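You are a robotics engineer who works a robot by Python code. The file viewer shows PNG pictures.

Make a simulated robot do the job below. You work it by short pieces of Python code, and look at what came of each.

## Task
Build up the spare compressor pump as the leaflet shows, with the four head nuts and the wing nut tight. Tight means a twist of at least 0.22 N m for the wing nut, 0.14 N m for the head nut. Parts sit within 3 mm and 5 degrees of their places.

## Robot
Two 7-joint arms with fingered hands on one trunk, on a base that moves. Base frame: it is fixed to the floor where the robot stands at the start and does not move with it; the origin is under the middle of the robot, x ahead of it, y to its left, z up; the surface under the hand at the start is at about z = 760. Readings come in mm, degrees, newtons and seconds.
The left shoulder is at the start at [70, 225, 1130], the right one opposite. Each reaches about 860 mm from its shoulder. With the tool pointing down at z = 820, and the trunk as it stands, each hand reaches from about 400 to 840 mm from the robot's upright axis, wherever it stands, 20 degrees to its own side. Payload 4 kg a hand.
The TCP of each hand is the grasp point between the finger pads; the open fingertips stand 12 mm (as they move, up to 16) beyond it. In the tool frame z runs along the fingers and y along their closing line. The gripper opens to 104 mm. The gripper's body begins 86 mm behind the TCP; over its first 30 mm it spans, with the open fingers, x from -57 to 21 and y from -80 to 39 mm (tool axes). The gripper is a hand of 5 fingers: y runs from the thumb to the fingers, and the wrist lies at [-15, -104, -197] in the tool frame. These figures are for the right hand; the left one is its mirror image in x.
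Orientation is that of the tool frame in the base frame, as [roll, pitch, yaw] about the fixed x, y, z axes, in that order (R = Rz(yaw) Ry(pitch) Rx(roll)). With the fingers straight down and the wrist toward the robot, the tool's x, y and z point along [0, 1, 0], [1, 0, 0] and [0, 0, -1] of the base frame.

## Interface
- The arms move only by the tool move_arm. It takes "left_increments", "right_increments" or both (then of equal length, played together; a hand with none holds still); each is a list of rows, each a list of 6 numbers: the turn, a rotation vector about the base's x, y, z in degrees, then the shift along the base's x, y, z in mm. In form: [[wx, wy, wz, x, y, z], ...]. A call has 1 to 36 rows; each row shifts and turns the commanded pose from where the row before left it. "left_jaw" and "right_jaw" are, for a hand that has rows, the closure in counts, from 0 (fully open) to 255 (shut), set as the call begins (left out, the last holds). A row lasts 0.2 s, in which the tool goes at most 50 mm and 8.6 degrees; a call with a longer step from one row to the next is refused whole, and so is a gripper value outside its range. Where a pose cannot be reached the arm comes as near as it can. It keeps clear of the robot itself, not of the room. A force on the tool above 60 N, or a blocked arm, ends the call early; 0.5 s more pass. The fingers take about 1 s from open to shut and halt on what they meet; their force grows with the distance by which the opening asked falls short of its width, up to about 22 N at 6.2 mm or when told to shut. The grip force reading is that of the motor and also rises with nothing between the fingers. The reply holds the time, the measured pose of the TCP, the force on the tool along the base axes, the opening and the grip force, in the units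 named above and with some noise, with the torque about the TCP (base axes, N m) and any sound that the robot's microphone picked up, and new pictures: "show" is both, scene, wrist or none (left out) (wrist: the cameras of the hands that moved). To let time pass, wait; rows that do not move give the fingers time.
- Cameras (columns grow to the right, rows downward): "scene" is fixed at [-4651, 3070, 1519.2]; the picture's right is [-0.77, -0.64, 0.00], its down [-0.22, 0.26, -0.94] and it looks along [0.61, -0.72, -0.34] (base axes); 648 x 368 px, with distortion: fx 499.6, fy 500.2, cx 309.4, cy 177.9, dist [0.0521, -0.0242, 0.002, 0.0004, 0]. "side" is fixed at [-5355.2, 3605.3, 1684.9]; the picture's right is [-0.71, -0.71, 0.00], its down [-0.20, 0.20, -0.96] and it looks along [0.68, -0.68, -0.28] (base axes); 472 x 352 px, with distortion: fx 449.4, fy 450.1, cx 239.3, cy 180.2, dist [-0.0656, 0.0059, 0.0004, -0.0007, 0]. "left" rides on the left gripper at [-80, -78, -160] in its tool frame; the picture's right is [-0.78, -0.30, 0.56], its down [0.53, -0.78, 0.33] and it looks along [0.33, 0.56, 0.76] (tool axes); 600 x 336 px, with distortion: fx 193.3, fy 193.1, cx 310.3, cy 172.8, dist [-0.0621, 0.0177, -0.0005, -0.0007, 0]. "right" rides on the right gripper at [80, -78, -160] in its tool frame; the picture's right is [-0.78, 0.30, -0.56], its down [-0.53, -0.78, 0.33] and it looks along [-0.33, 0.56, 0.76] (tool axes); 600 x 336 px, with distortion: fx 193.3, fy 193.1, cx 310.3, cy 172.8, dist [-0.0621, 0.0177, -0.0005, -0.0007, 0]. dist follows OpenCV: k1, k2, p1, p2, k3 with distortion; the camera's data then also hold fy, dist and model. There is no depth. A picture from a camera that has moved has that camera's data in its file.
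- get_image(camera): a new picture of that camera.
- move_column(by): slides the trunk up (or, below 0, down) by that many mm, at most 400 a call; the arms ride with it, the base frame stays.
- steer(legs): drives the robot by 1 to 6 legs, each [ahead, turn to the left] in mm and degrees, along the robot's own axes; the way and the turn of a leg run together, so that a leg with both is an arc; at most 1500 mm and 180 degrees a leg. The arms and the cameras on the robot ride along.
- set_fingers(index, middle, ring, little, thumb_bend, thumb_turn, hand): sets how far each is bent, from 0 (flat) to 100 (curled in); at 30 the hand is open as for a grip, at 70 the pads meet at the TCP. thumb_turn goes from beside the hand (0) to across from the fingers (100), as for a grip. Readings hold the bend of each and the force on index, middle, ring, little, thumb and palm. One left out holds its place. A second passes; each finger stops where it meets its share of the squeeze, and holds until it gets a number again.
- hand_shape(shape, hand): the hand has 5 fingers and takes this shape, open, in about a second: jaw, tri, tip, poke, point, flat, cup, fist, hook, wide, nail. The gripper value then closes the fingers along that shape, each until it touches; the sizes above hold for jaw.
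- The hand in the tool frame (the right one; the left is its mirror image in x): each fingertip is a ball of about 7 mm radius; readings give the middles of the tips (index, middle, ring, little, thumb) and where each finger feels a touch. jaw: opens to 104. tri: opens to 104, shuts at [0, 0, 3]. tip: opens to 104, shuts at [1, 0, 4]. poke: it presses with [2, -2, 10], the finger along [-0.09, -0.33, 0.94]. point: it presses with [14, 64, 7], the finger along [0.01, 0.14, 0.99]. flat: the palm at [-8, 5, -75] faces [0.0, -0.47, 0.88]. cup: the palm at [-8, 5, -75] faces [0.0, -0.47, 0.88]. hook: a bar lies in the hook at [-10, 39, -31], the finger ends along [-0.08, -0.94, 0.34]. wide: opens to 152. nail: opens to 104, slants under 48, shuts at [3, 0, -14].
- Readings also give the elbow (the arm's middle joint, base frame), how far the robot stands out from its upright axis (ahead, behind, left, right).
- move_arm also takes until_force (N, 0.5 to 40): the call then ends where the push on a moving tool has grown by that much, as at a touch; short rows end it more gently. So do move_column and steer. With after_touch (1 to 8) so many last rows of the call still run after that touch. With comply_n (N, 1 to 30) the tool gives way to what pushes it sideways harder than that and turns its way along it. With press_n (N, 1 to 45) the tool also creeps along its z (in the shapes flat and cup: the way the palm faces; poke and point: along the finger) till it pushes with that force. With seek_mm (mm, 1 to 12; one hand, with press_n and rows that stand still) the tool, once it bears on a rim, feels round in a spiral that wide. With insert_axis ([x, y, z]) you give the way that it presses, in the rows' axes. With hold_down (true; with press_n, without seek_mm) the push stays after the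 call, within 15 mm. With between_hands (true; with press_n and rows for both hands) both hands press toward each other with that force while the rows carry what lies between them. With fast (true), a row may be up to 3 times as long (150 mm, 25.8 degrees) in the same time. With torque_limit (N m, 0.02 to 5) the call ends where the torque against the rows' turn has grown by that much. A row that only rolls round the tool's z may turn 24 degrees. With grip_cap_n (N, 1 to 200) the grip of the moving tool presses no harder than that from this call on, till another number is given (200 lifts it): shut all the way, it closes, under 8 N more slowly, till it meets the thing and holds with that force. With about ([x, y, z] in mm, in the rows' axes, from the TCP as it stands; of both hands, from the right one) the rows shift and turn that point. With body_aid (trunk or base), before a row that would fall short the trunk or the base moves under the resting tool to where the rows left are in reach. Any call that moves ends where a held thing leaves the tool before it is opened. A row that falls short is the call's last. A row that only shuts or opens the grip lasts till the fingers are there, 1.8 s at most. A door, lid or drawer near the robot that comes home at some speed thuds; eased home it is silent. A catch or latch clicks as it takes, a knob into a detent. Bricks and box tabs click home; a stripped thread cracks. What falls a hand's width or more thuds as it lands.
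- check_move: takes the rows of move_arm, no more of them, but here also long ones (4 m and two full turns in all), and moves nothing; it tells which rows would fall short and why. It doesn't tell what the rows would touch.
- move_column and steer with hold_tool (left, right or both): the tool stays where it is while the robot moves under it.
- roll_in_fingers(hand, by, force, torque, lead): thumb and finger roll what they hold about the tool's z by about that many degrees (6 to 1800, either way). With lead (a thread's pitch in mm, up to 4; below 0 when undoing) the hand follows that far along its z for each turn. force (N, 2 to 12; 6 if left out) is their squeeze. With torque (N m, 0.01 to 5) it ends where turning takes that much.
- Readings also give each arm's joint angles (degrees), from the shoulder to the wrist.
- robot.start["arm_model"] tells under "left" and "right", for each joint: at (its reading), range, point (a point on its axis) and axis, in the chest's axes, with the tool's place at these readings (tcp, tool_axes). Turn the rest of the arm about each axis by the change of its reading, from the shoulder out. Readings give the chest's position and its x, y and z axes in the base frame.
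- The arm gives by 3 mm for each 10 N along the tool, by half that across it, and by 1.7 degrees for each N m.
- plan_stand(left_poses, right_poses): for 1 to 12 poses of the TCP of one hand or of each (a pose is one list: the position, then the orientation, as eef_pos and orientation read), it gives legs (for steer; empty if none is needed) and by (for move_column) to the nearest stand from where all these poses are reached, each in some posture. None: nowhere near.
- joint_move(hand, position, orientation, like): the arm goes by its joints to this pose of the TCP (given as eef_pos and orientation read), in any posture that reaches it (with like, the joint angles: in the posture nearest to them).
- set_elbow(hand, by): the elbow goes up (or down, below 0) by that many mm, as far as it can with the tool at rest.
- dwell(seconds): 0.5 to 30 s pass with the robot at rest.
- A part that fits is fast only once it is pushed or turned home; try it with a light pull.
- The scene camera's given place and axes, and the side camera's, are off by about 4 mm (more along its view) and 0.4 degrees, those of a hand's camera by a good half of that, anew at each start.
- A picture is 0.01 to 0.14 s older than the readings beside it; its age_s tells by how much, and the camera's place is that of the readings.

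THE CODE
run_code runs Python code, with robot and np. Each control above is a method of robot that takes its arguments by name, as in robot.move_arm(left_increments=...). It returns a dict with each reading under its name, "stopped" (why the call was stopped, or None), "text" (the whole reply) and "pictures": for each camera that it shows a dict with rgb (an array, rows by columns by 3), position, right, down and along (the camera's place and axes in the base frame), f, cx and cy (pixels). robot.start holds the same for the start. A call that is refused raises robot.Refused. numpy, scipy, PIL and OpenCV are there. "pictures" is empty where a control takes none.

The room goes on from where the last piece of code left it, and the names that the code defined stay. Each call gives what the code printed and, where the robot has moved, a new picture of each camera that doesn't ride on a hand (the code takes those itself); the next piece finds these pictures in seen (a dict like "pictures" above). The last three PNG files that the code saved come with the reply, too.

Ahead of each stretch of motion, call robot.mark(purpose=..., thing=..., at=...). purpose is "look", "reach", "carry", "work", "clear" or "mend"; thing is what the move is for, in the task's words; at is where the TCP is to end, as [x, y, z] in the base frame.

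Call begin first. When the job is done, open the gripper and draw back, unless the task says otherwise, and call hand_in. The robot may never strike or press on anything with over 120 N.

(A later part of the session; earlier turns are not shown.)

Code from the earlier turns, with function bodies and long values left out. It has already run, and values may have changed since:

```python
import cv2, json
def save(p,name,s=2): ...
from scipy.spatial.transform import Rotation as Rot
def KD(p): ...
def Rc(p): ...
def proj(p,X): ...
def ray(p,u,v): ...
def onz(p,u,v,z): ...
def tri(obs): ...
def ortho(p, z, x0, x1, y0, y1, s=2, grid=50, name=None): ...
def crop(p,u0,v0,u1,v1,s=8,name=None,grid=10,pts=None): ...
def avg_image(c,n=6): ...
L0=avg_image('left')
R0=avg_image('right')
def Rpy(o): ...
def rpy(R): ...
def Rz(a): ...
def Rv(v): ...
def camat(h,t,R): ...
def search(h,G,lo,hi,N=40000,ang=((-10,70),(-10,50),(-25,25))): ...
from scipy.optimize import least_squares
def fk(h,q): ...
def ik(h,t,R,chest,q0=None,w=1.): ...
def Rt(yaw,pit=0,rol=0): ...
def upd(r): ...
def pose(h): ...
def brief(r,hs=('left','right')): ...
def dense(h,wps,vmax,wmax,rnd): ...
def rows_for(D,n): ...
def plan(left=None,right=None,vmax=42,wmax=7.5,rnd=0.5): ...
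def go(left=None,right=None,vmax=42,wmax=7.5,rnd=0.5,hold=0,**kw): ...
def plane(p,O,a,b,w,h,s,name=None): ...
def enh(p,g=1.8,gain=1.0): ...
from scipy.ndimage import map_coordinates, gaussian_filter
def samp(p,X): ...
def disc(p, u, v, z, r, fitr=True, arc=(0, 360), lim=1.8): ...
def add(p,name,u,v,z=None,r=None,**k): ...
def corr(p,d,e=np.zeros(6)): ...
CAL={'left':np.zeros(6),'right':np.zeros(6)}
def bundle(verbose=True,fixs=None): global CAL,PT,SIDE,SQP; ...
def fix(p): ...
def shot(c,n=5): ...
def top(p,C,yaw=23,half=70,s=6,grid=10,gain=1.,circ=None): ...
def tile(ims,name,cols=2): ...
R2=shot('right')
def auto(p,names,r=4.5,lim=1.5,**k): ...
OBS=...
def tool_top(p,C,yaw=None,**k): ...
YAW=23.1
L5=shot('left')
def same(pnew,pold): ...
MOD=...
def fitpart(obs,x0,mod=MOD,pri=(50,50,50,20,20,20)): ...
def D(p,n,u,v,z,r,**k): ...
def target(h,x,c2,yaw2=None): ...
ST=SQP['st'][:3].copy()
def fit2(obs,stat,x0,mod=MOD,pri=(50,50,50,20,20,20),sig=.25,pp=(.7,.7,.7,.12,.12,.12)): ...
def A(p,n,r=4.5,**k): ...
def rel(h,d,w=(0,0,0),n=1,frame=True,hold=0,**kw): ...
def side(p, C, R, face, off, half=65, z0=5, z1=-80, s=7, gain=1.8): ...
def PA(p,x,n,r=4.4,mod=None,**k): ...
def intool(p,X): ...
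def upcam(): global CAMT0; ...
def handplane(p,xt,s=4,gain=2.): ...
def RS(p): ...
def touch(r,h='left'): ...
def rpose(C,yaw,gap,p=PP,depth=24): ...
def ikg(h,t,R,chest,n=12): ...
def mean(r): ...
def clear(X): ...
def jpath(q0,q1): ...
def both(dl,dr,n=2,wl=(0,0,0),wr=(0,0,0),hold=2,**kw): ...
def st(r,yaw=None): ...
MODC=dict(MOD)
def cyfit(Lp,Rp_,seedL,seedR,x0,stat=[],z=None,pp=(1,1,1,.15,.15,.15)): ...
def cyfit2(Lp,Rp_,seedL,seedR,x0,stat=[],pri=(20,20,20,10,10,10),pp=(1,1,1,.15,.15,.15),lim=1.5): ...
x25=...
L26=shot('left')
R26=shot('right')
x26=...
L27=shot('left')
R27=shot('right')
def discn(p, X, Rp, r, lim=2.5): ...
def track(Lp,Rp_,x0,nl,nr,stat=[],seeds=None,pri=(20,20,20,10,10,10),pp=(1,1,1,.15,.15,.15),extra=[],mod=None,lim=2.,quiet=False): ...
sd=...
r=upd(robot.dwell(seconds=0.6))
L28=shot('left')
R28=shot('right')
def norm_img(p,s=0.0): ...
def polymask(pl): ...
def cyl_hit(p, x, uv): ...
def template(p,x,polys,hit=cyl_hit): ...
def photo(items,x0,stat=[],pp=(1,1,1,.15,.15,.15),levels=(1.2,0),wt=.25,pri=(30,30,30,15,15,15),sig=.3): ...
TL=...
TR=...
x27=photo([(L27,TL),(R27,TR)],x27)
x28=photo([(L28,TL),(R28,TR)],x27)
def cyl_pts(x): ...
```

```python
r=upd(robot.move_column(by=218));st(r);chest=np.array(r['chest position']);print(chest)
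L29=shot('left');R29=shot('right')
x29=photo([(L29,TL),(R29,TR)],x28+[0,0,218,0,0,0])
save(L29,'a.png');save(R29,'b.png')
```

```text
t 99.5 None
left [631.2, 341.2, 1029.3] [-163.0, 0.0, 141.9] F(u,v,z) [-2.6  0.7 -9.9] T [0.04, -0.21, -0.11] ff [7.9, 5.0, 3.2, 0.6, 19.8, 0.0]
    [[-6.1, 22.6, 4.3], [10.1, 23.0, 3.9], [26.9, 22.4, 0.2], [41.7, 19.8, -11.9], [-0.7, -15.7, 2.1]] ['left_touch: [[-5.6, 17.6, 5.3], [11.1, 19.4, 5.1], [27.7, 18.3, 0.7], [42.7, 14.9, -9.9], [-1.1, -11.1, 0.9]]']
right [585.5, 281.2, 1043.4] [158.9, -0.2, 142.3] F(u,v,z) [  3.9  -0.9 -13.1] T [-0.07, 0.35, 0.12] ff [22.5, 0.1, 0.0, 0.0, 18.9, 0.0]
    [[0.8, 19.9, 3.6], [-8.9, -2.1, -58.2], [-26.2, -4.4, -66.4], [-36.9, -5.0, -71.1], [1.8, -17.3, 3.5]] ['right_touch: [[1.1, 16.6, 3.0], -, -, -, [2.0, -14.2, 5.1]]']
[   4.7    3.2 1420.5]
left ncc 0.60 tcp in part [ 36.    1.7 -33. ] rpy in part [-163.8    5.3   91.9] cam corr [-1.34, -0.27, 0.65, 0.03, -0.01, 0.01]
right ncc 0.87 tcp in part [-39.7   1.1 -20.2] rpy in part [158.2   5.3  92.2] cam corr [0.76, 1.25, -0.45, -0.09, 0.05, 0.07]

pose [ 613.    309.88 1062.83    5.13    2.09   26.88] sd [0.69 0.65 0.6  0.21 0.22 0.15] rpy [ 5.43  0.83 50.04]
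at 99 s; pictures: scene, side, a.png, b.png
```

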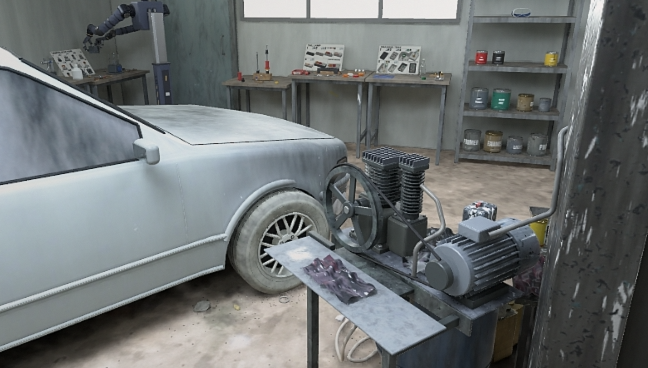

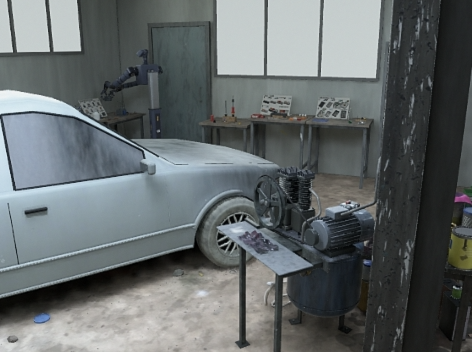

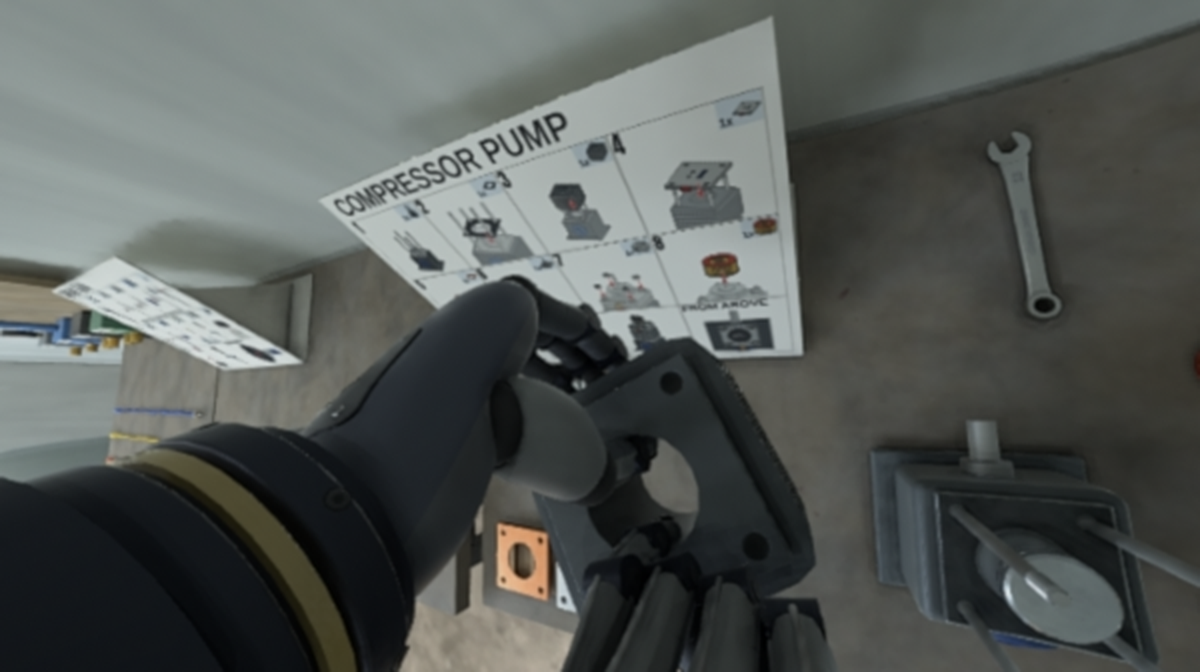

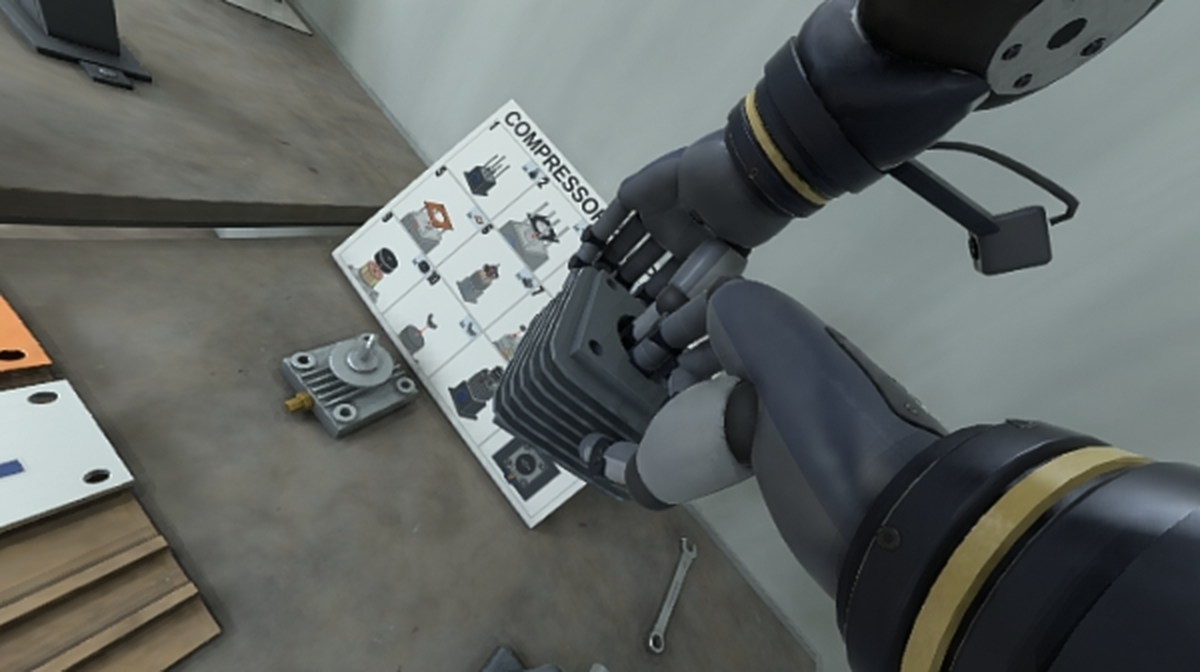

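```python
def rigid(x,c2,R2_,n,piv=(0,0,0),dl=(0,0,0),dr=(0,0,0),hs=('left','right')):
    R1=Rz(YAW)@Rv(x[3:]);p1=x[:3]+R1@piv;p2=np.array(c2)+R2_@piv
    w=Rot.from_matrix(R2_@R1.T).as_rotvec(degrees=True)
    s=np.linspace(0,1,n+1);s=s*s*(3-2*s) if n>2 else s;out={}
    for h,dd in(('left',dl),('right',dr)):
        if h not in hs: continue
        t,R=pose(h);T=np.array([p1+k*(p2-p1)+Rv(w*k)@(t-p1)+k*np.array(dd) for k in s])
        out[h+'_increments']=[np.r_[w*(s[i+1]-s[i]),T[i+1]-T[i]].round(4).tolist() for i in range(n)]
    return out
a=rigid(x29,ST+[0,0,83],Rz(SQP['st'][3]),10,dl=(0,0,1),dr=(0,0,-.5))
c=robot.check_move(**a)['text'];print(c)
if c.startswith('every'):
    r=upd(robot.move_arm(**a));st(r);print(r['left_joint angles'],r['right_joint angles'],r['chest position'])
    L30=shot('left',3);R30=shot('right',3);save(L30,'a.png');save(R30,'b.png')
```

```text
every row is in reach
left fingertips at the last pose, as now bent (base frame): [[661.0, 120.0, 1024.0], [655.0, 136.0, 1022.0], [648.0, 151.0, 1025.0], [642.0, 165.0, 1036.0], [625.0, 110.0, 1037.0]]
right fingertips at the last pose, as now bent (base frame): [[587.0, 97.0, 1048.0], [549.0, 73.0, 1097.0], [552.0, 57.0, 1106.0], [554.0, 46.0, 1111.0], [555.0, 82.0, 1035.0]]
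t 102.0 None
left [641.9, 119.2, 1029.8] [-163.8, 5.2, 115.1] F(u,v,z) [ -3.6   0.3 -11.9] T [0.06, -0.27, -0.05] ff [8.3, 5.1, 2.8, 0.4, 20.2, 0.1]
    [[-6.1, 22.6, 4.3], [10.1, 23.0, 3.9], [26.9, 22.4, 0.2], [41.7, 19.8, -11.9], [-0.7, -15.7, 2.1]] ['left_touch: [[-5.4, 19.1, 5.3], [11.3, 18.4, 4.6], [27.5, 17.5, 0.7], [41.7, 14.9, -9.8], [-1.4, -11.6, 1.2]]']
right [571.4, 86.8, 1042.3] [158.0, 5.3, 115.2] F(u,v,z) [  3.7  -0.2 -12.2] T [-0.0, 0.3, 0.03] ff [22.0, 0.0, 0.1, 0.1, 18.5, 0.0]
    [[0.4, 20.2, 4.3], [-8.9, -2.1, -58.2], [-26.2, -4.4, -66.4], [-36.9, -5.0, -71.1], [1.8, -17.3, 3.5]] ['right_touch: [[1.5, 16.4, 2.6], -, -, -, [1.5, -14.3, 4.4]]']
[48.4, 14.7, -46.3, 69.2, 26.0, -83.2, 60.6] [47.1, 13.0, -78.7, 90.3, -4.1, -57.1, 61.6] [3.7, 1.1, 1423.8]
at 102 s; pictures: scene, side, a.png, b.png
```

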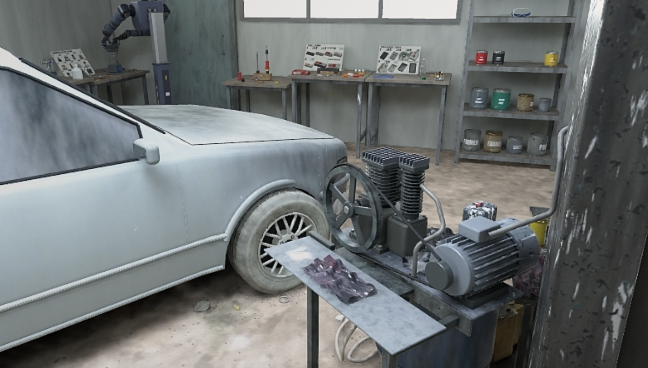

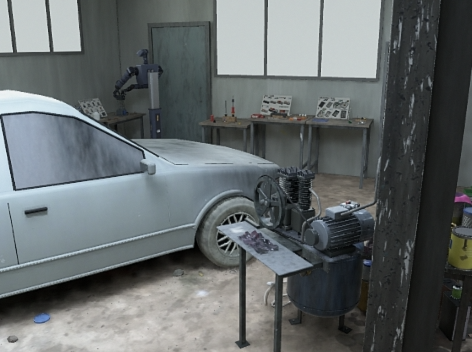

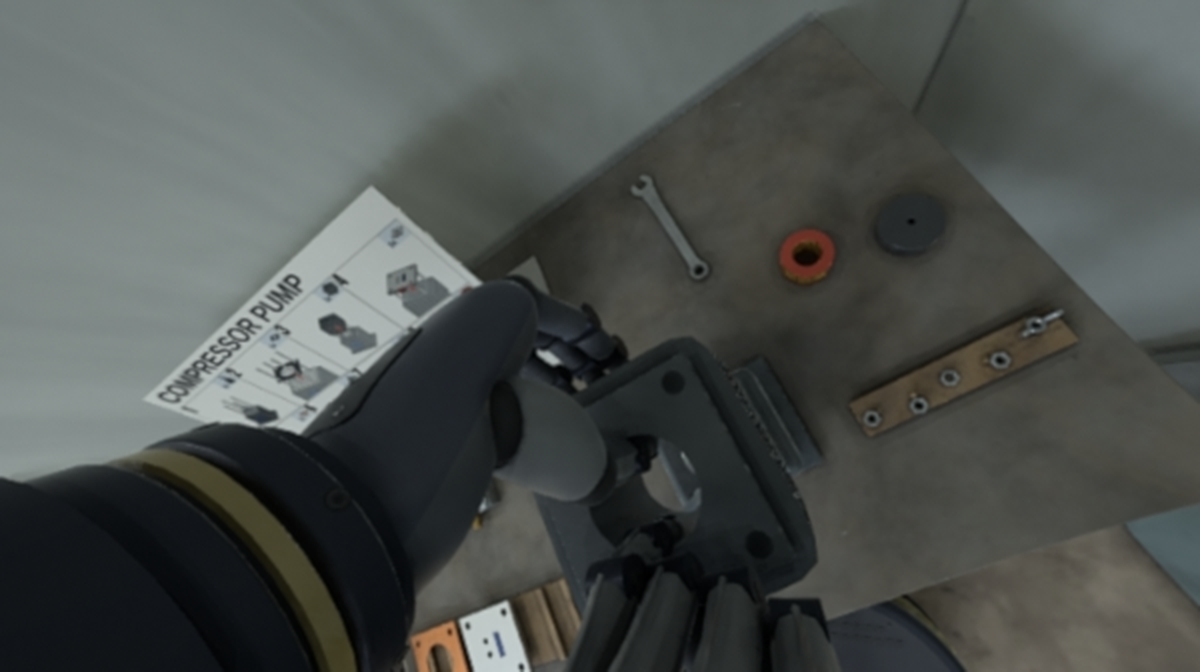

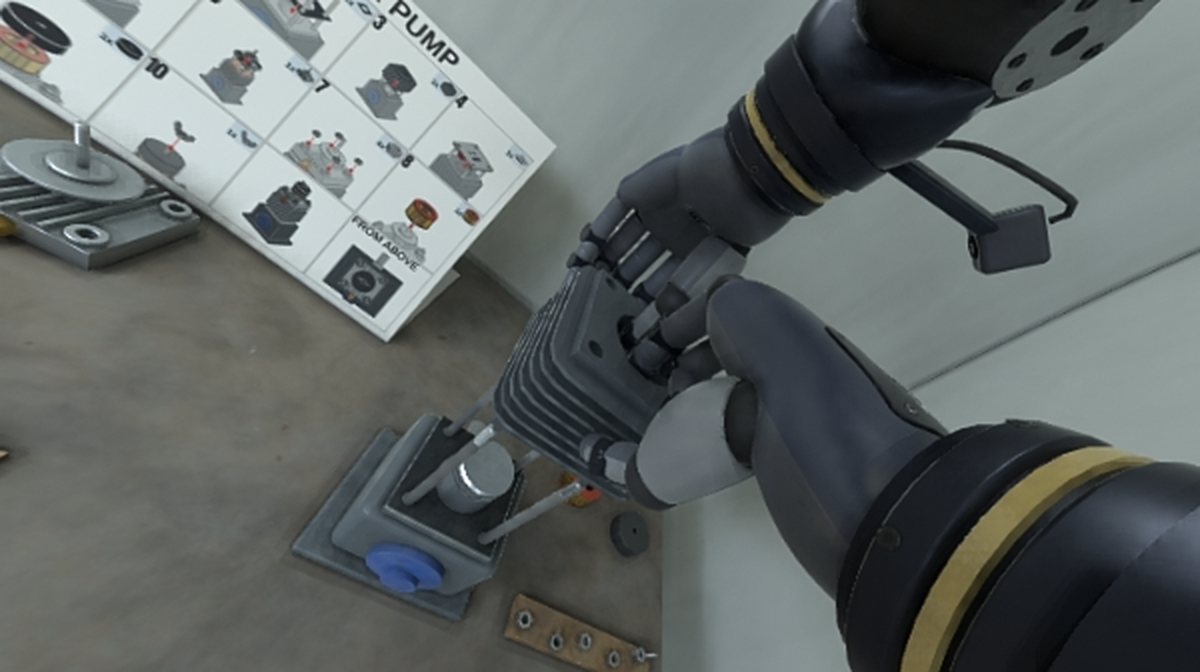

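```python
PT['bFL']=PT['stFL']-[0,0,121];PT['bFR']=PT['stFR']-[0,0,121];PT['bBL']=PT['stBL']-[0,0,121]
crop(enh(R30,1,1.6),135,190,345,336,6,'a.png',pts=[PT[n] for n in['stFL','stFR','bFL','bFR','bBL','dFL','dFR','dBL','pist','nut1']])
crop(enh(L30,1,2.2),330,85,545,250,6,'b.png',pts=[PT[n] for n in['ring','nut1']])
tile([crop(enh(L5,1,1.8),430,50,600,230,4),crop(enh(R2,1,1.5),180,195,340,336,5)],'c.png')
```

```text
at 102 s; pictures: a.png, b.png, c.png
```

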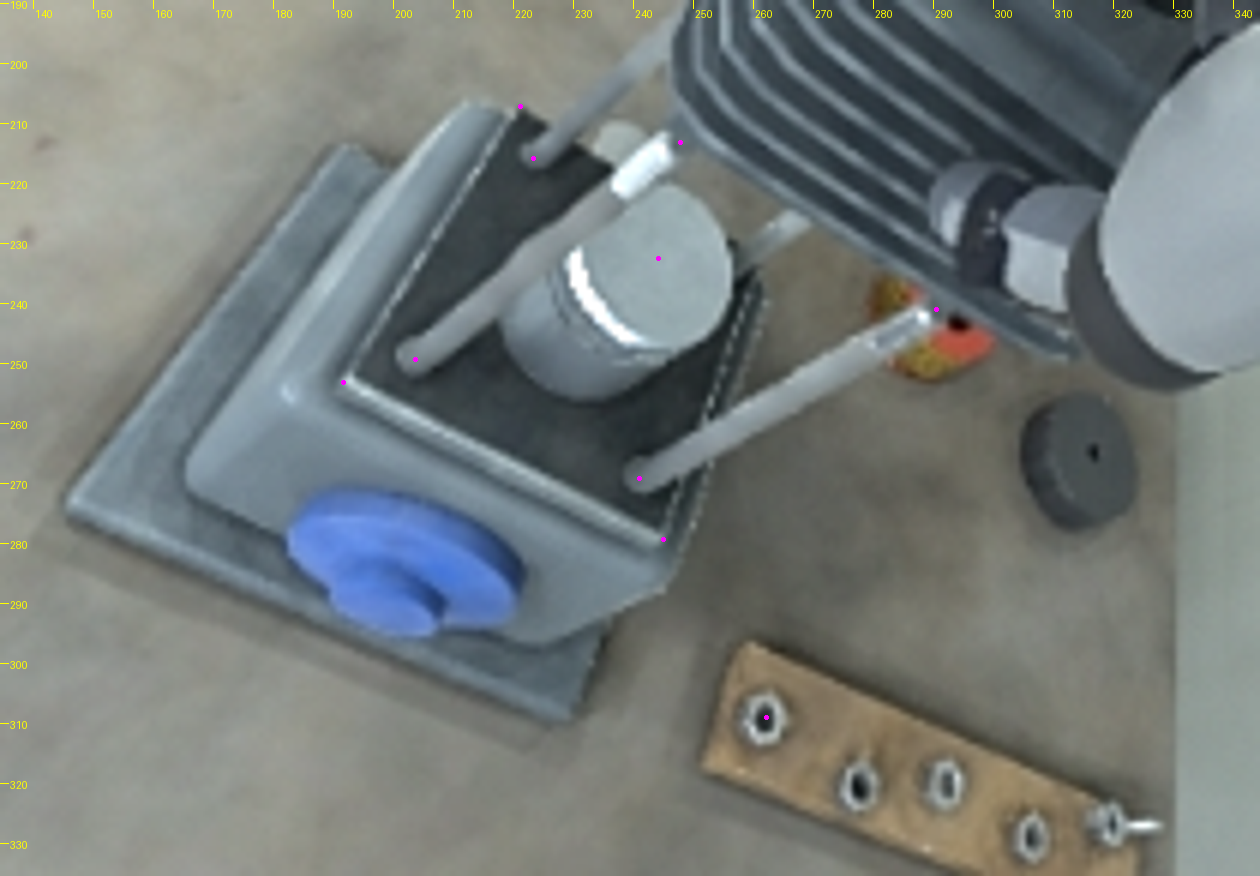

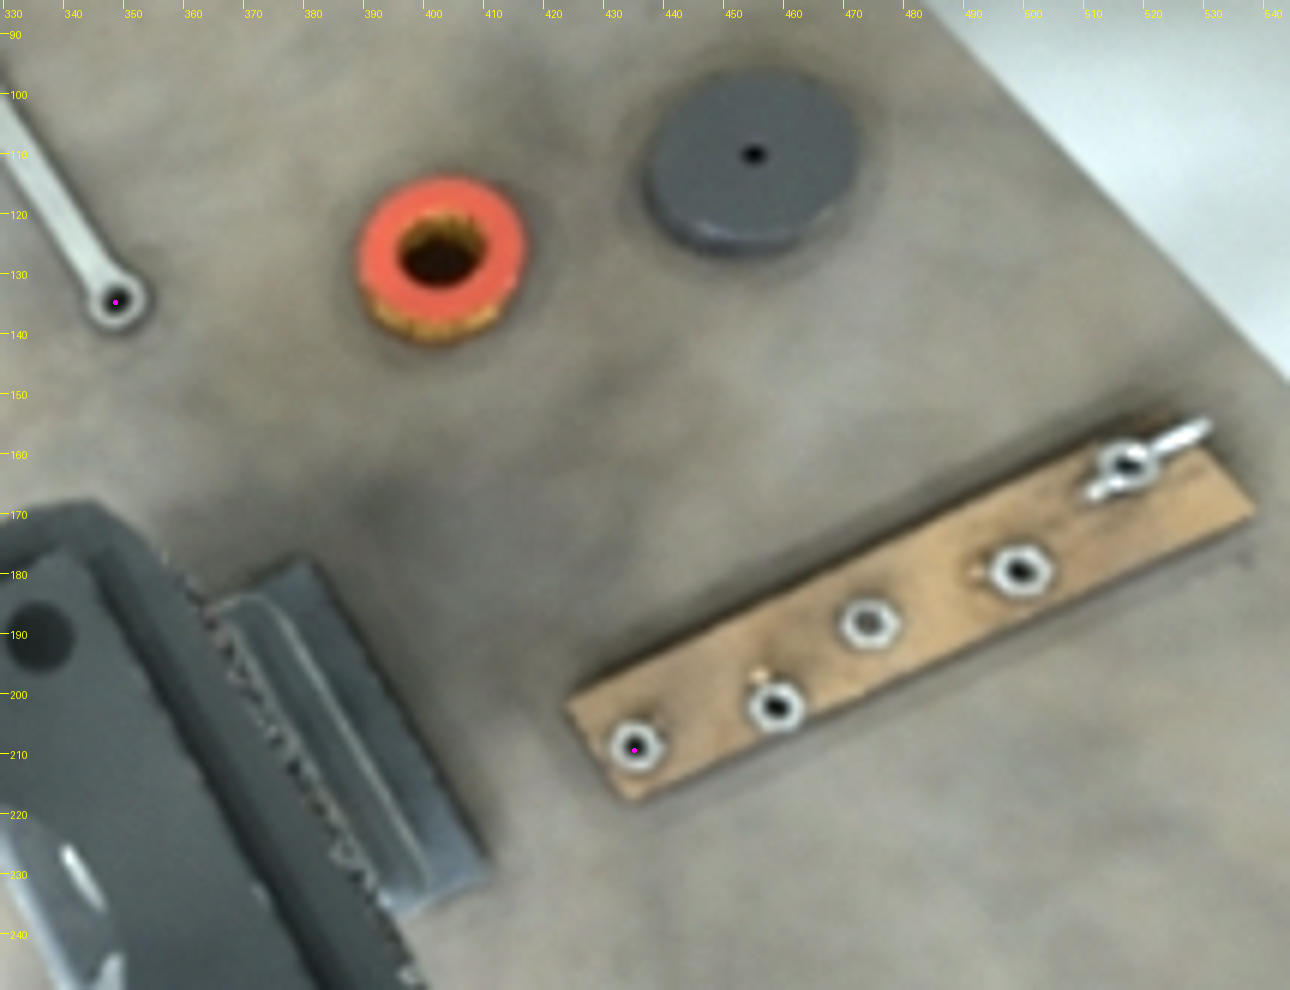

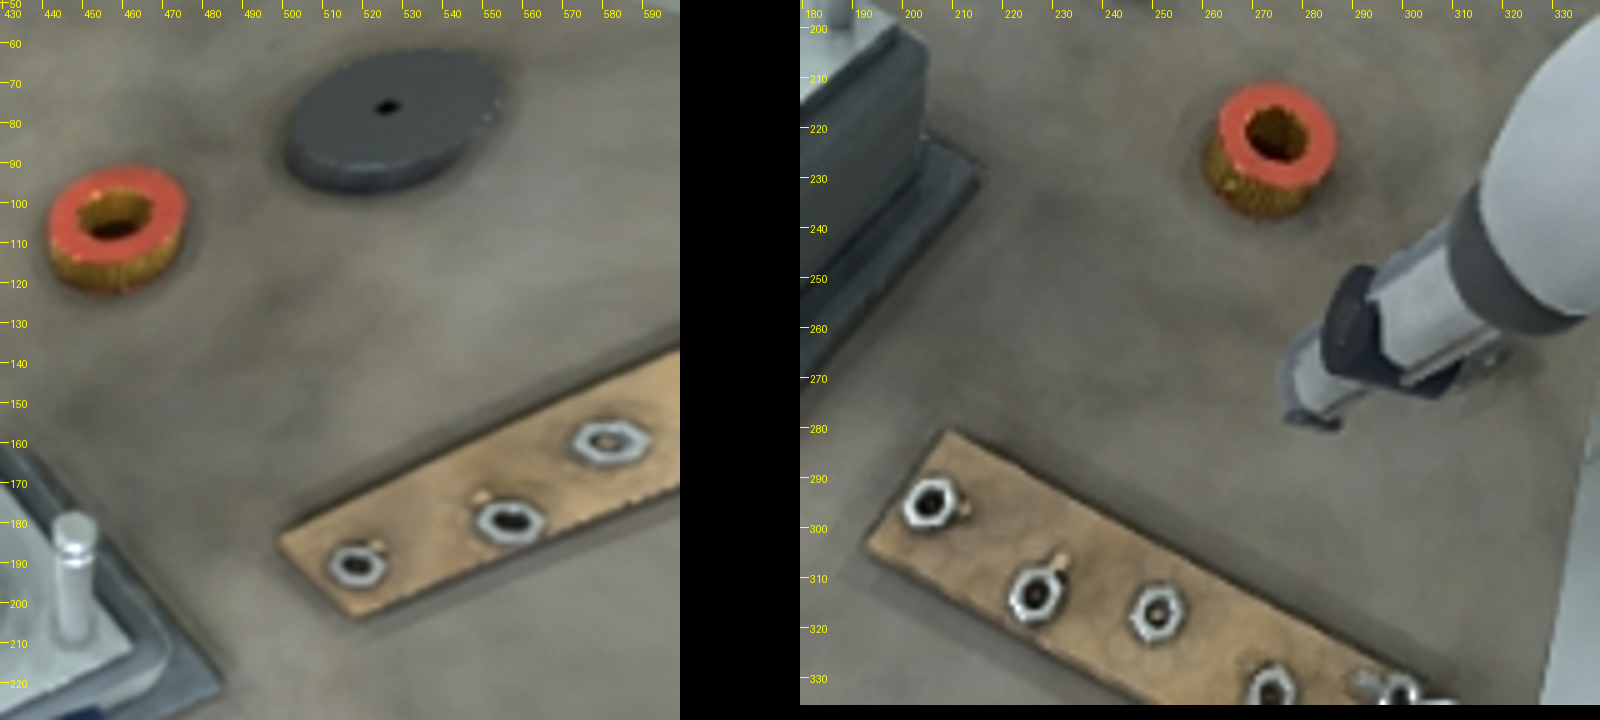

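```python
OBS=[o for o in OBS if not (o[0] is L5 and o[1] in('nut1','ring','cyB'))]
import io,contextlib
def quiet(f,*a,**k):
    with contextlib.redirect_stdout(io.StringIO()): return f(*a,**k)
k=dict(fitr=False,lim=1)
for p,lst in [(L5,[('nut1',519,190.7),('nut2',557.2,179.7),('nut3',582,159.7)]),(R2,[('nut2',226.6,313.2),('nut3',251,317.2)]),(R0,[('nut2',228.6,229.3),('nut3',242.7,226),('nut4',257.7,228.4)]),
 (L30,[('nut1',435.3,208.8),('nut2',459,202.2),('nut3',474.4,188.2),('nut4',499.6,179.6)]),(R30,[('nut1',261.8,309),('nut2',277.6,320.5),('nut3',292.1,320),('nut4',306.5,328.7)])]:
    for n,a_,b_ in lst: add(p,n,a_,b_,778,3.9,**k)
for p,a_,b_ in [(L5,526.5,76),(R0,265.6,178.3),(L30,455.1,110.1),(R30,316.7,264.9)]: add(p,'lid',a_,b_,783,3.3,**k)
for p,a_,b_ in [(L5,458.5,102.5),(R0,234.6,163.7),(L30,403.2,126),(R2,274.7,221.2)]: add(p,'filt',a_,b_,790,25,lim=1)
add(L30,'ring',348.7,134.4,770,6.5,lim=1);add(L5,'ring',394.5,123,770,6.5,lim=1)
auto(L30,['vpFR','vpBR','vpBL','g2BR'],4.2,fitr=False);auto(R30,['hdFR','hdBR'],4.6,fitr=False);auto(R30,['pist'],21.8);add(R30,'lfBR',193.2,170.5)
add(R30,'dFL',191.5,253);add(R30,'dFR',244.8,279.8)
add(L30,'ftFR',411.3,229.8);add(L5,'ftFR',485.5,220.8);add(L0,'ftFR',481,123);add(R0,'ftFR',184,232.5)
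bundle()
crop(enh(R30,1,1.5),225,195,305,260,14,'a.png',pts=[PT[n]+3.2*np.array([np.cos(a),np.sin(a),0]) for n in['stFL','stFR'] for a in np.arange(0,6.2,.8)]+[PT[n]+4*np.array([np.cos(a),np.sin(a),0])-[0,0,z] for n in['stFL','stFR'] for a in np.arange(0,6.2,.8) for z in (20,50)])
```

```text
nut1 518.76 190.93 d -0.2 0.2 r 3.9
nut2 557.34 179.98 d 0.1 0.3 r 3.9
nut3 581.83 160.01 d -0.2 0.3 r 3.9
nut2 226.62 313.41 d 0.0 0.2 r 3.9
nut3 251.05 317.2 d 0.1 0.0 r 3.9
nut2 228.59 229.45 d -0.0 0.1 r 3.9
nut3 242.82 226.02 d 0.1 0.0 r 3.9
nut4 257.73 228.58 d 0.0 0.2 r 3.9
nut1 435.44 209.02 d 0.1 0.2 r 3.9
nut2 458.97 202.44 d -0.0 0.2 r 3.9
nut3 474.29 188.44 d -0.1 0.2 r 3.9
nut4 499.73 179.78 d 0.1 0.2 r 3.9
nut1 262.0 309.4 d 0.2 0.4 r 3.9
nut2 277.83 320.73 d 0.2 0.2 r 3.9
nut3 292.37 320.3 d 0.3 0.3 r 3.9
nut4 306.57 329.12 d 0.1 0.4 r 3.9
lid 526.47 76.48 d -0.0 0.5 r 3.3
lid 265.64 178.46 d 0.0 0.2 r 3.3
lid 455.22 110.3 d 0.1 0.2 r 3.3
lid 316.85 264.96 d 0.1 0.1 r 3.3
filt 458.03 103.3 d -0.5 0.8 r 26.72
filt 234.48 163.81 d -0.1 0.1 r 26.52
filt 402.99 126.3 d -0.2 0.3 r 26.57
filt 275.2 221.33 d 0.5 0.1 r 26.48
ring 348.99 134.66 d 0.3 0.3 r 5.4
ring 394.57 123.13 d 0.1 0.1 r 5.86
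vpFR 260.24 333.02 d 0.2 -0.4 r 4.2
vpBR 251.35 305.64 d 0.1 -0.3 r 4.2
vpBL 233.37 312.56 d 0.3 -0.3 r 4.2
g2BR 224.38 315.54 d 0.2 -0.2 r 4.2
hdFR 42.81 116.45 d -0.1 0.1 r 4.6
hdBR 87.74 103.63 d 0.2 0.0 r 4.6
pist 244.95 233.51 d 0.8 0.9 r 21.71
g1BR(-0.0,0.0) g1BL(-0.0,-0.1) g1FR(0.0,0.1) g1FL(-0.0,0.4) g1C(0.1,0.1) cyA(0.1,0.0) cyB(0.2,0.0) cyC(0.1,-0.1) cyD(0.1,0.1) vpBR(-0.1,-0.0) vpBL(-0.1,-0.1) vpFR(-0.1,0.0) vpFL(-0.1,-0.1) g2BR(0.0,-0.1) g2BL(0.1,-0.0) g2FR(-0.1,-0.0) hdBR(0.1,0.1) hdFR(-0.0,-0.1) hdFL(0.1,0.1) stBL(-0.1,-0.2) stBR(-0.4,0.0) stFR(0.2,0.0) nut1(-0.0,-0.0) dFL(0.2,0.0) lfBR(-0.2,-0.3) ftFR(-0.0,0.1)
g1BR(-0.1,-0.1) g1BL(0.0,-0.1) g1FR(0.2,-0.1) g1C(-0.1,-0.1) cyA(0.1,-0.0) cyB(-0.2,0.1) cyC(0.0,-0.1) cyD(0.1,-0.2) vpBR(-0.0,-0.1) g2BL(-0.0,0.1) g2FR(-0.1,-0.0) g2FL(-0.0,0.0) vpFL(-0.0,0.0) g1FL(0.0,0.1) lfBR(0.0,0.2)
cyB(-0.0,-0.1) stBL(0.1,-0.1) stBR(0.4,-0.2) stFR(-0.4,-0.2) stFL(0.0,0.3) nut1(0.3,0.0) ring(0.1,0.1) dFL(-0.2,0.1) lfBR(-0.3,-0.4) dFR(-0.2,-0.3) dBL(0.0,0.0) dBR(-0.3,0.6) pist(0.2,0.1) nut2(0.3,0.2) nut3(0.2,0.1) nut4(0.2,0.1) lid(0.1,-0.0) filt(0.3,-0.0) ftFR(-0.3,-0.2)
cyD(-0.1,-0.1) cyA(-0.1,-0.1) hdBL(0.2,0.3) hdBR(-0.3,0.3) hdFR(0.0,-0.2) ring(-0.0,-0.0) lfBR(0.0,0.1)
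g1BR(-0.0,0.0) g1BL(0.1,0.0) g1FR(-0.1,-0.0) cyA(0.1,-0.1) cyB(-0.0,-0.0) cyC(-0.1,0.1) cyD(0.1,-0.0) vpFL(0.1,0.2) vpFR(-0.0,0.1) g2FR(0.0,-0.0) hdFR(-0.1,-0.3) g1C(0.0,-0.0) hdBR(-0.1,0.1)
cyA(0.1,0.1) cyB(0.1,0.1) cyD(-0.1,0.0) ring(-0.1,-0.0) stFL(-0.1,-0.1) stFR(-0.1,0.1) stBR(0.3,0.2) dFL(0.2,-0.2) nut1(0.0,-0.0) lfBR(0.0,0.1) hdBR(0.0,-0.0) dFR(-0.1,0.2) dBR(0.4,-0.1) pist(-0.3,0.0) nut2(0.0,-0.0) nut3(0.1,-0.2) filt(-0.1,0.0)
stBL(-0.1,0.3) stBR(0.1,0.3) stFR(-0.0,-0.4) dFL(-0.1,-0.0) dFR(-0.1,-0.1) dBL(-0.0,-0.0) pist(0.2,-0.5) vpBR(0.0,-0.1) vpBL(0.0,0.1) g2BR(0.0,0.1) nut1(-0.0,0.2) nut2(-0.1,0.2) nut3(0.1,0.1) lid(0.0,-0.1) filt(0.0,-0.0) ring(0.1,-0.0) ftFR(0.2,-0.0)
nut1(0.0,0.1) nut2(0.1,0.0) nut3(0.0,0.0) nut4(-0.1,0.1) lid(-0.3,0.1) filt(-0.1,0.0) ring(-0.2,-0.0) vpFR(0.1,0.1) vpBR(0.1,-0.0) vpBL(-0.0,-0.0) g2BR(0.1,-0.1) ftFR(0.0,-0.1)
nut1(-0.0,-0.1) nut2(0.1,-0.1) nut3(-0.2,-0.1) nut4(-0.0,-0.1) lid(0.0,0.1) hdFR(0.1,-0.1) hdBR(-0.2,0.0) pist(-0.3,-0.6) lfBR(0.2,0.4) dFL(0.0,0.5) dFR(0.2,0.1)
cal [-0.03  0.97 -2.93 -0.14  0.18  0.1  -0.63  0.98 -4.15  0.27  0.3  -0.05] 
sd [0.69 0.94 0.91 0.06 0.07 0.07 1.01 0.76 0.81 0.08 0.07 0.06] side 66.09 0.1
g1 [398.38 319.57 775.82  23.06] [0.8  0.76 1.1  0.14]
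vp [356.18 419.06 782.16  23.15] [0.81 0.82 1.12 0.16]
g2 [313.79 518.35 775.63  22.98] [0.84 0.97 1.22 0.22]
hd [552.7  479.6  786.47  26.12] [0.81 0.79 1.1  0.14]
st [609.97 103.71 978.45  23.09] [0.78 0.7  0.93 0.12]
cy [547.65 309.3  832.15  49.53] [0.78 0.69 0.99 0.1 ]
{'dBL': [633.3, 161.9, 859.3], 'dBR': [668.2, 80.5, 856.0], 'dFL': [551.4, 127.3, 855.7], 'dFR': [586.9, 44.6, 857.3], 'filt': [798.4, -0.3, 789.3], 'ftFR': [584.2, 9.9, 768.0], 'g1C': [398.6, 319.6, 774.4], 'lfBR': [705.6, 285.4, 763.7], 'lid': [815.0, -101.2, 782.2], 'nut1': [623.3, -37.6, 777.0], 'nut2': [633.1, -79.1, 777.2], 'nut3': [657.0, -107.8, 777.1], 'nut4': [668.8, -148.6, 778.1], 'pist': [609.7, 102.8, 896.9], 'ring': [808.6, 117.9, 772.1]}
at 102 s; pictures: a.png
```

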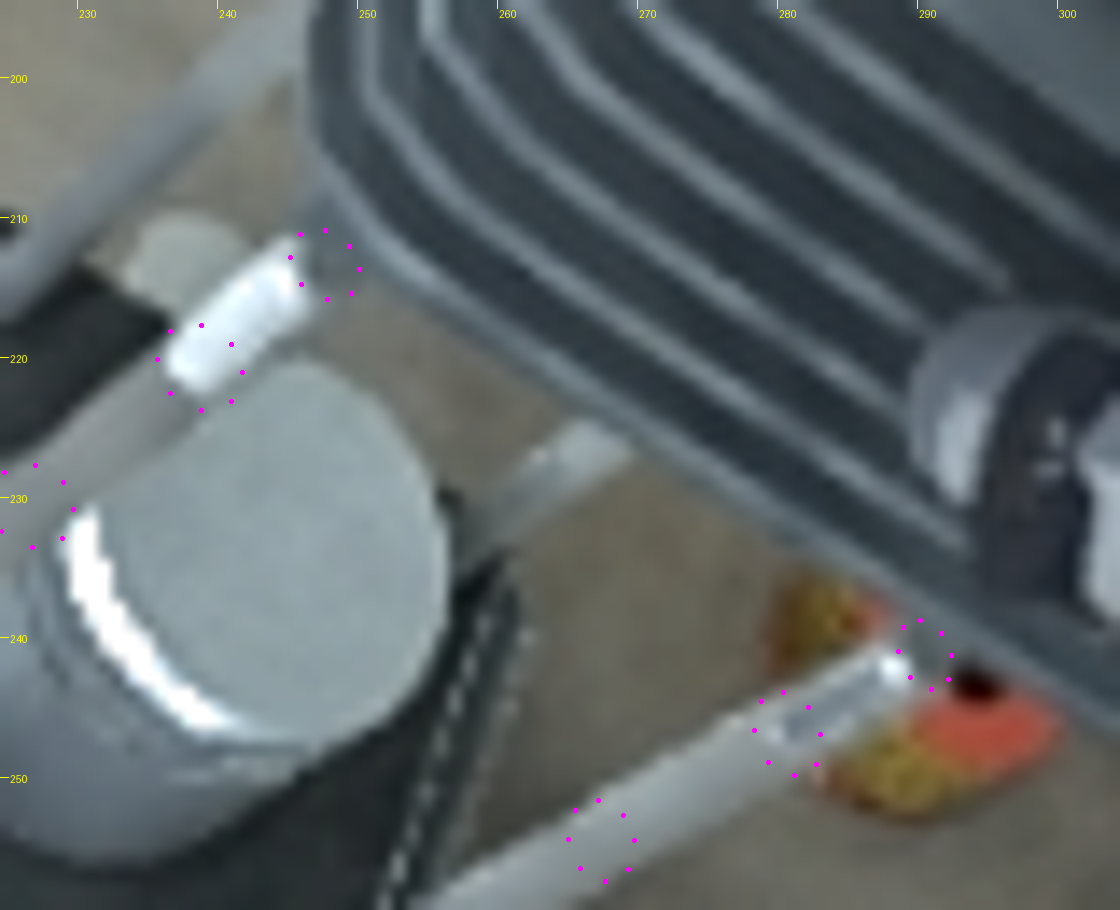

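```python
upcam();ST=SQP['st'][:3].copy()
def statobs(p): return [o for o in OBS if o[0] is p and o[1] in PT]
def report(x,H=70):
    Rp=Rz(YAW)@Rv(x[3:]);b=x[:3]+Rp@[0,0,-H];print('base rel studs (f,l,z)',(Rz(YAW).T@(b-ST)).round(2).tolist(),'top',(Rz(YAW).T@(x[:3]-ST)).round(2).tolist(),'rpy',(rpy(Rp)-[0,0,SQP['st'][3]]).round(2).tolist())
stat=statobs(L30)+statobs(R30)
x30=photo([(L30,TL),(R30,TR)],np.r_[ST+[0,0,83],0,0,0],stat=stat);report(x30)
xa=photo([(R30,TR)],x30,stat=statobs(R30));report(xa)
x30=photo([(L30,TL),(R30,TR)],x30,stat=stat,levels=(0,));report(x30)
tile([crop(enh(L30,1,2.6),260,140,450,336,4,pts=cyl_pts(x30)),crop(enh(R30,1,1.8),230,110,380,260,5,pts=cyl_pts(x30))],'a.png')
```

```text
left ncc 0.59 tcp in part [ 35.5   2.1 -32.5] rpy in part [-163.2    5.4   91.6] cam corr [-0.65, 0.0, 0.5, -0.07, -0.01, -0.04]
right ncc 0.84 tcp in part [-39.8   1.7 -19.7] rpy in part [158.6   5.6  91.8] cam corr [-0.1, 0.36, 0.08, 0.07, 0.0, -0.0]
lnut1(0.1,0.1) lnut2(0.1,0.0) lnut3(0.1,0.0) lnut4(-0.0,0.1) llid(-0.2,0.1) lfilt(-0.0,0.0) lring(-0.1,-0.1) lvpFR(0.1,0.1) lvpBR(0.1,-0.0) lvpBL(-0.1,-0.0) lg2BR(0.0,-0.1) lftFR(0.1,-0.1) rnut1(-0.0,-0.1) rnut2(0.1,-0.1) rnut3(-0.2,-0.1) rnut4(0.0,-0.1) rlid(0.0,0.1) rhdFR(0.1,-0.1) rhdBR(-0.2,0.0) rpist(-0.3,-0.6) rlfBR(0.2,0.4) rdFL(0.0,0.4) rdFR(0.3,0.1)
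pose [ 609.61  102.49 1063.55    0.29   -0.51    0.49] sd [0.37 0.3  0.37 0.16 0.16 0.1 ] rpy [ 0.29 -0.51 23.59]
base rel studs (f,l,z) [-0.19, -0.63, 15.11] top [-0.81, -0.98, 85.11] rpy [0.29, -0.51, 0.5]
right ncc 0.84 tcp in part [-40.9   2.2 -18.6] rpy in part [158.3   5.9  91.3] cam corr [-0.05, 0.11, 0.24, 0.04, -0.02, -0.02]
rnut1(-0.0,-0.1) rnut2(0.1,-0.1) rnut3(-0.2,-0.1) rnut4(0.0,-0.1) rlid(0.1,0.1) rhdFR(0.1,-0.1) rhdBR(-0.1,-0.0) rpist(-0.3,-0.6) rlfBR(0.2,0.3) rdFL(0.0,0.4) rdFR(0.2,0.1)
pose [ 611.14  102.84 1062.21    0.57   -0.16    0.87] sd [0.66 0.39 0.64 0.23 0.23 0.22] rpy [ 0.56 -0.17 23.97]
base rel studs (f,l,z) [0.92, -0.57, 13.76] top [0.73, -1.26, 83.76] rpy [0.56, -0.17, 0.88]
left ncc 0.59 tcp in part [ 35.5   2.1 -32.5] rpy in part [-163.2    5.4   91.6] cam corr [-0.65, 0.0, 0.5, -0.07, -0.01, -0.04]
right ncc 0.84 tcp in part [-39.8   1.7 -19.7] rpy in part [158.6   5.6  91.8] cam corr [-0.1, 0.36, 0.08, 0.07, 0.0, -0.0]
lnut1(0.1,0.1) lnut2(0.1,0.0) lnut3(0.1,0.0) lnut4(-0.0,0.1) llid(-0.2,0.1) lfilt(-0.0,0.0) lring(-0.1,-0.1) lvpFR(0.1,0.1) lvpBR(0.1,-0.0) lvpBL(-0.1,-0.0) lg2BR(0.0,-0.1) lftFR(0.1,-0.1) rnut1(-0.0,-0.1) rnut2(0.1,-0.1) rnut3(-0.2,-0.1) rnut4(0.0,-0.1) rlid(0.0,0.1) rhdFR(0.1,-0.1) rhdBR(-0.2,0.0) rpist(-0.3,-0.6) rlfBR(0.2,0.4) rdFL(0.0,0.4) rdFR(0.3,0.1)
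pose [ 609.61  102.49 1063.56    0.29   -0.51    0.49] sd [0.37 0.3  0.37 0.16 0.16 0.1 ] rpy [ 0.29 -0.51 23.59]
base rel studs (f,l,z) [-0.19, -0.62, 15.11] top [-0.81, -0.98, 85.11] rpy [0.29, -0.51, 0.5]
at 102 s; pictures: a.png
```

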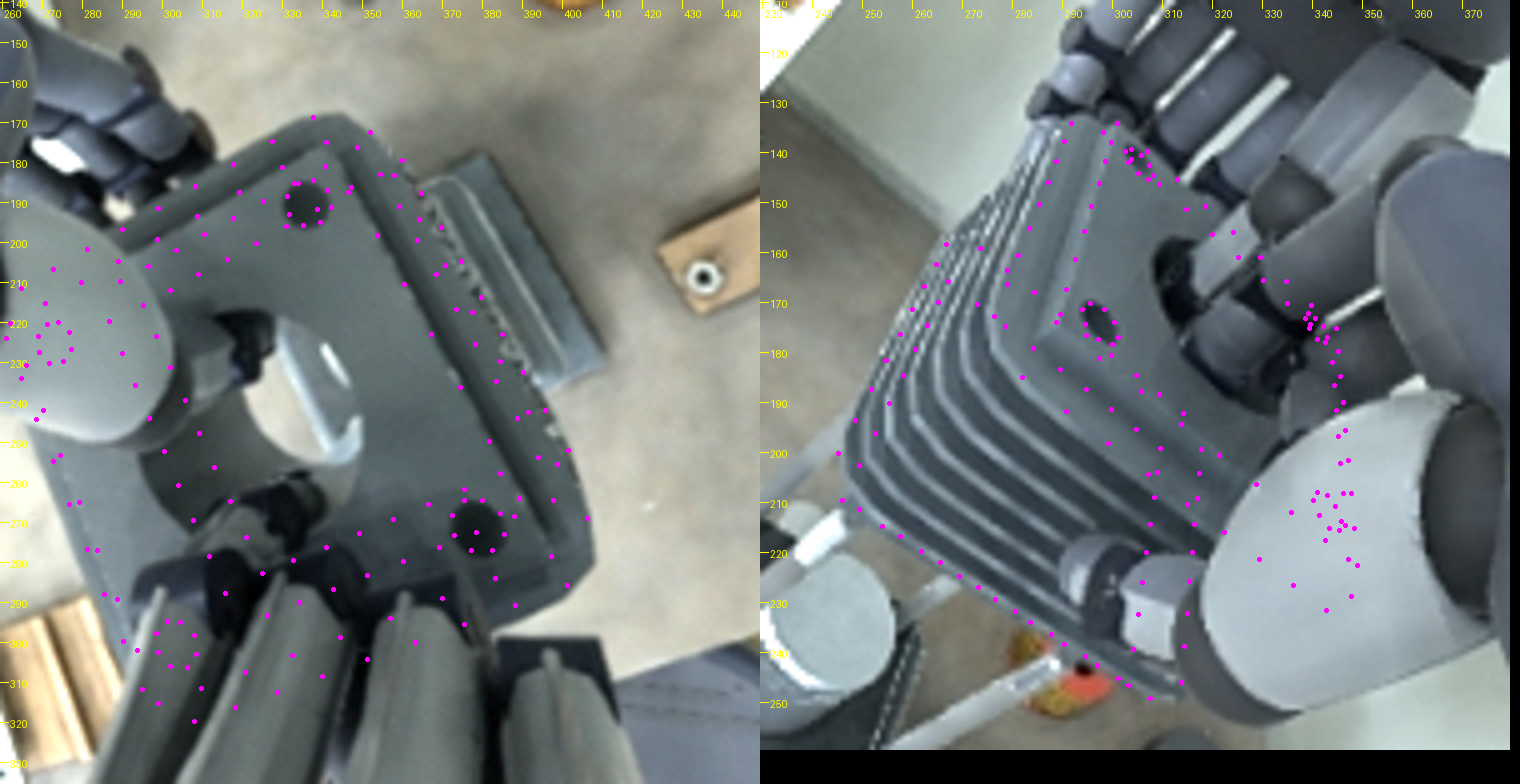

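```python
def holeres(p,x,ns,lim=1.5):
    Rp=Rz(YAW)@Rv(x[3:])
    for n in ns:
        X=x[:3]+Rp@MOD[n];a,b,rr=discn(p,X,Rp,4.5,lim);print(p['hand'],n,'obs-model px',(np.array([a,b])-proj(p,X)).round(2).tolist(),'mm (f,l)',(Rz(YAW).T@(onz(p,a,b,X[2])-X)).round(2).tolist()[:2],'r',round(rr,2))
holeres(L30,x30,['BR','FR']);holeres(R30,x30,['FL','BL'],1)
Rp=Rz(YAW)@Rv(x30[3:])
cir=lambda n:[x30[:3]+Rp@(np.array(MOD[n])+(4.6 if n!='C' else 24)*np.array([np.cos(a),np.sin(a),0])) for a in np.arange(0,6.2,.4)]
tile([crop(enh(L30,1,3),315,170,400,290,7,pts=cir('BR')+cir('FR')+cir('C')),crop(enh(R30,1,2.2),275,125,335,195,12,pts=cir('BL')+cir('FL')+cir('C'))],'a.png')
```

```text
left BR obs-model px [-0.68, 0.54] mm (f,l) [-0.12, 0.7] r 4.74
left FR obs-model px [0.06, 0.96] mm (f,l) [-0.6, 0.28] r 4.76
right FL obs-model px [-0.2, -0.3] mm (f,l) [0.19, 0.29] r 4.58
right BL obs-model px [-0.41, -1.0] mm (f,l) [1.42, 0.9] r 4.35
at 102 s; pictures: a.png
```

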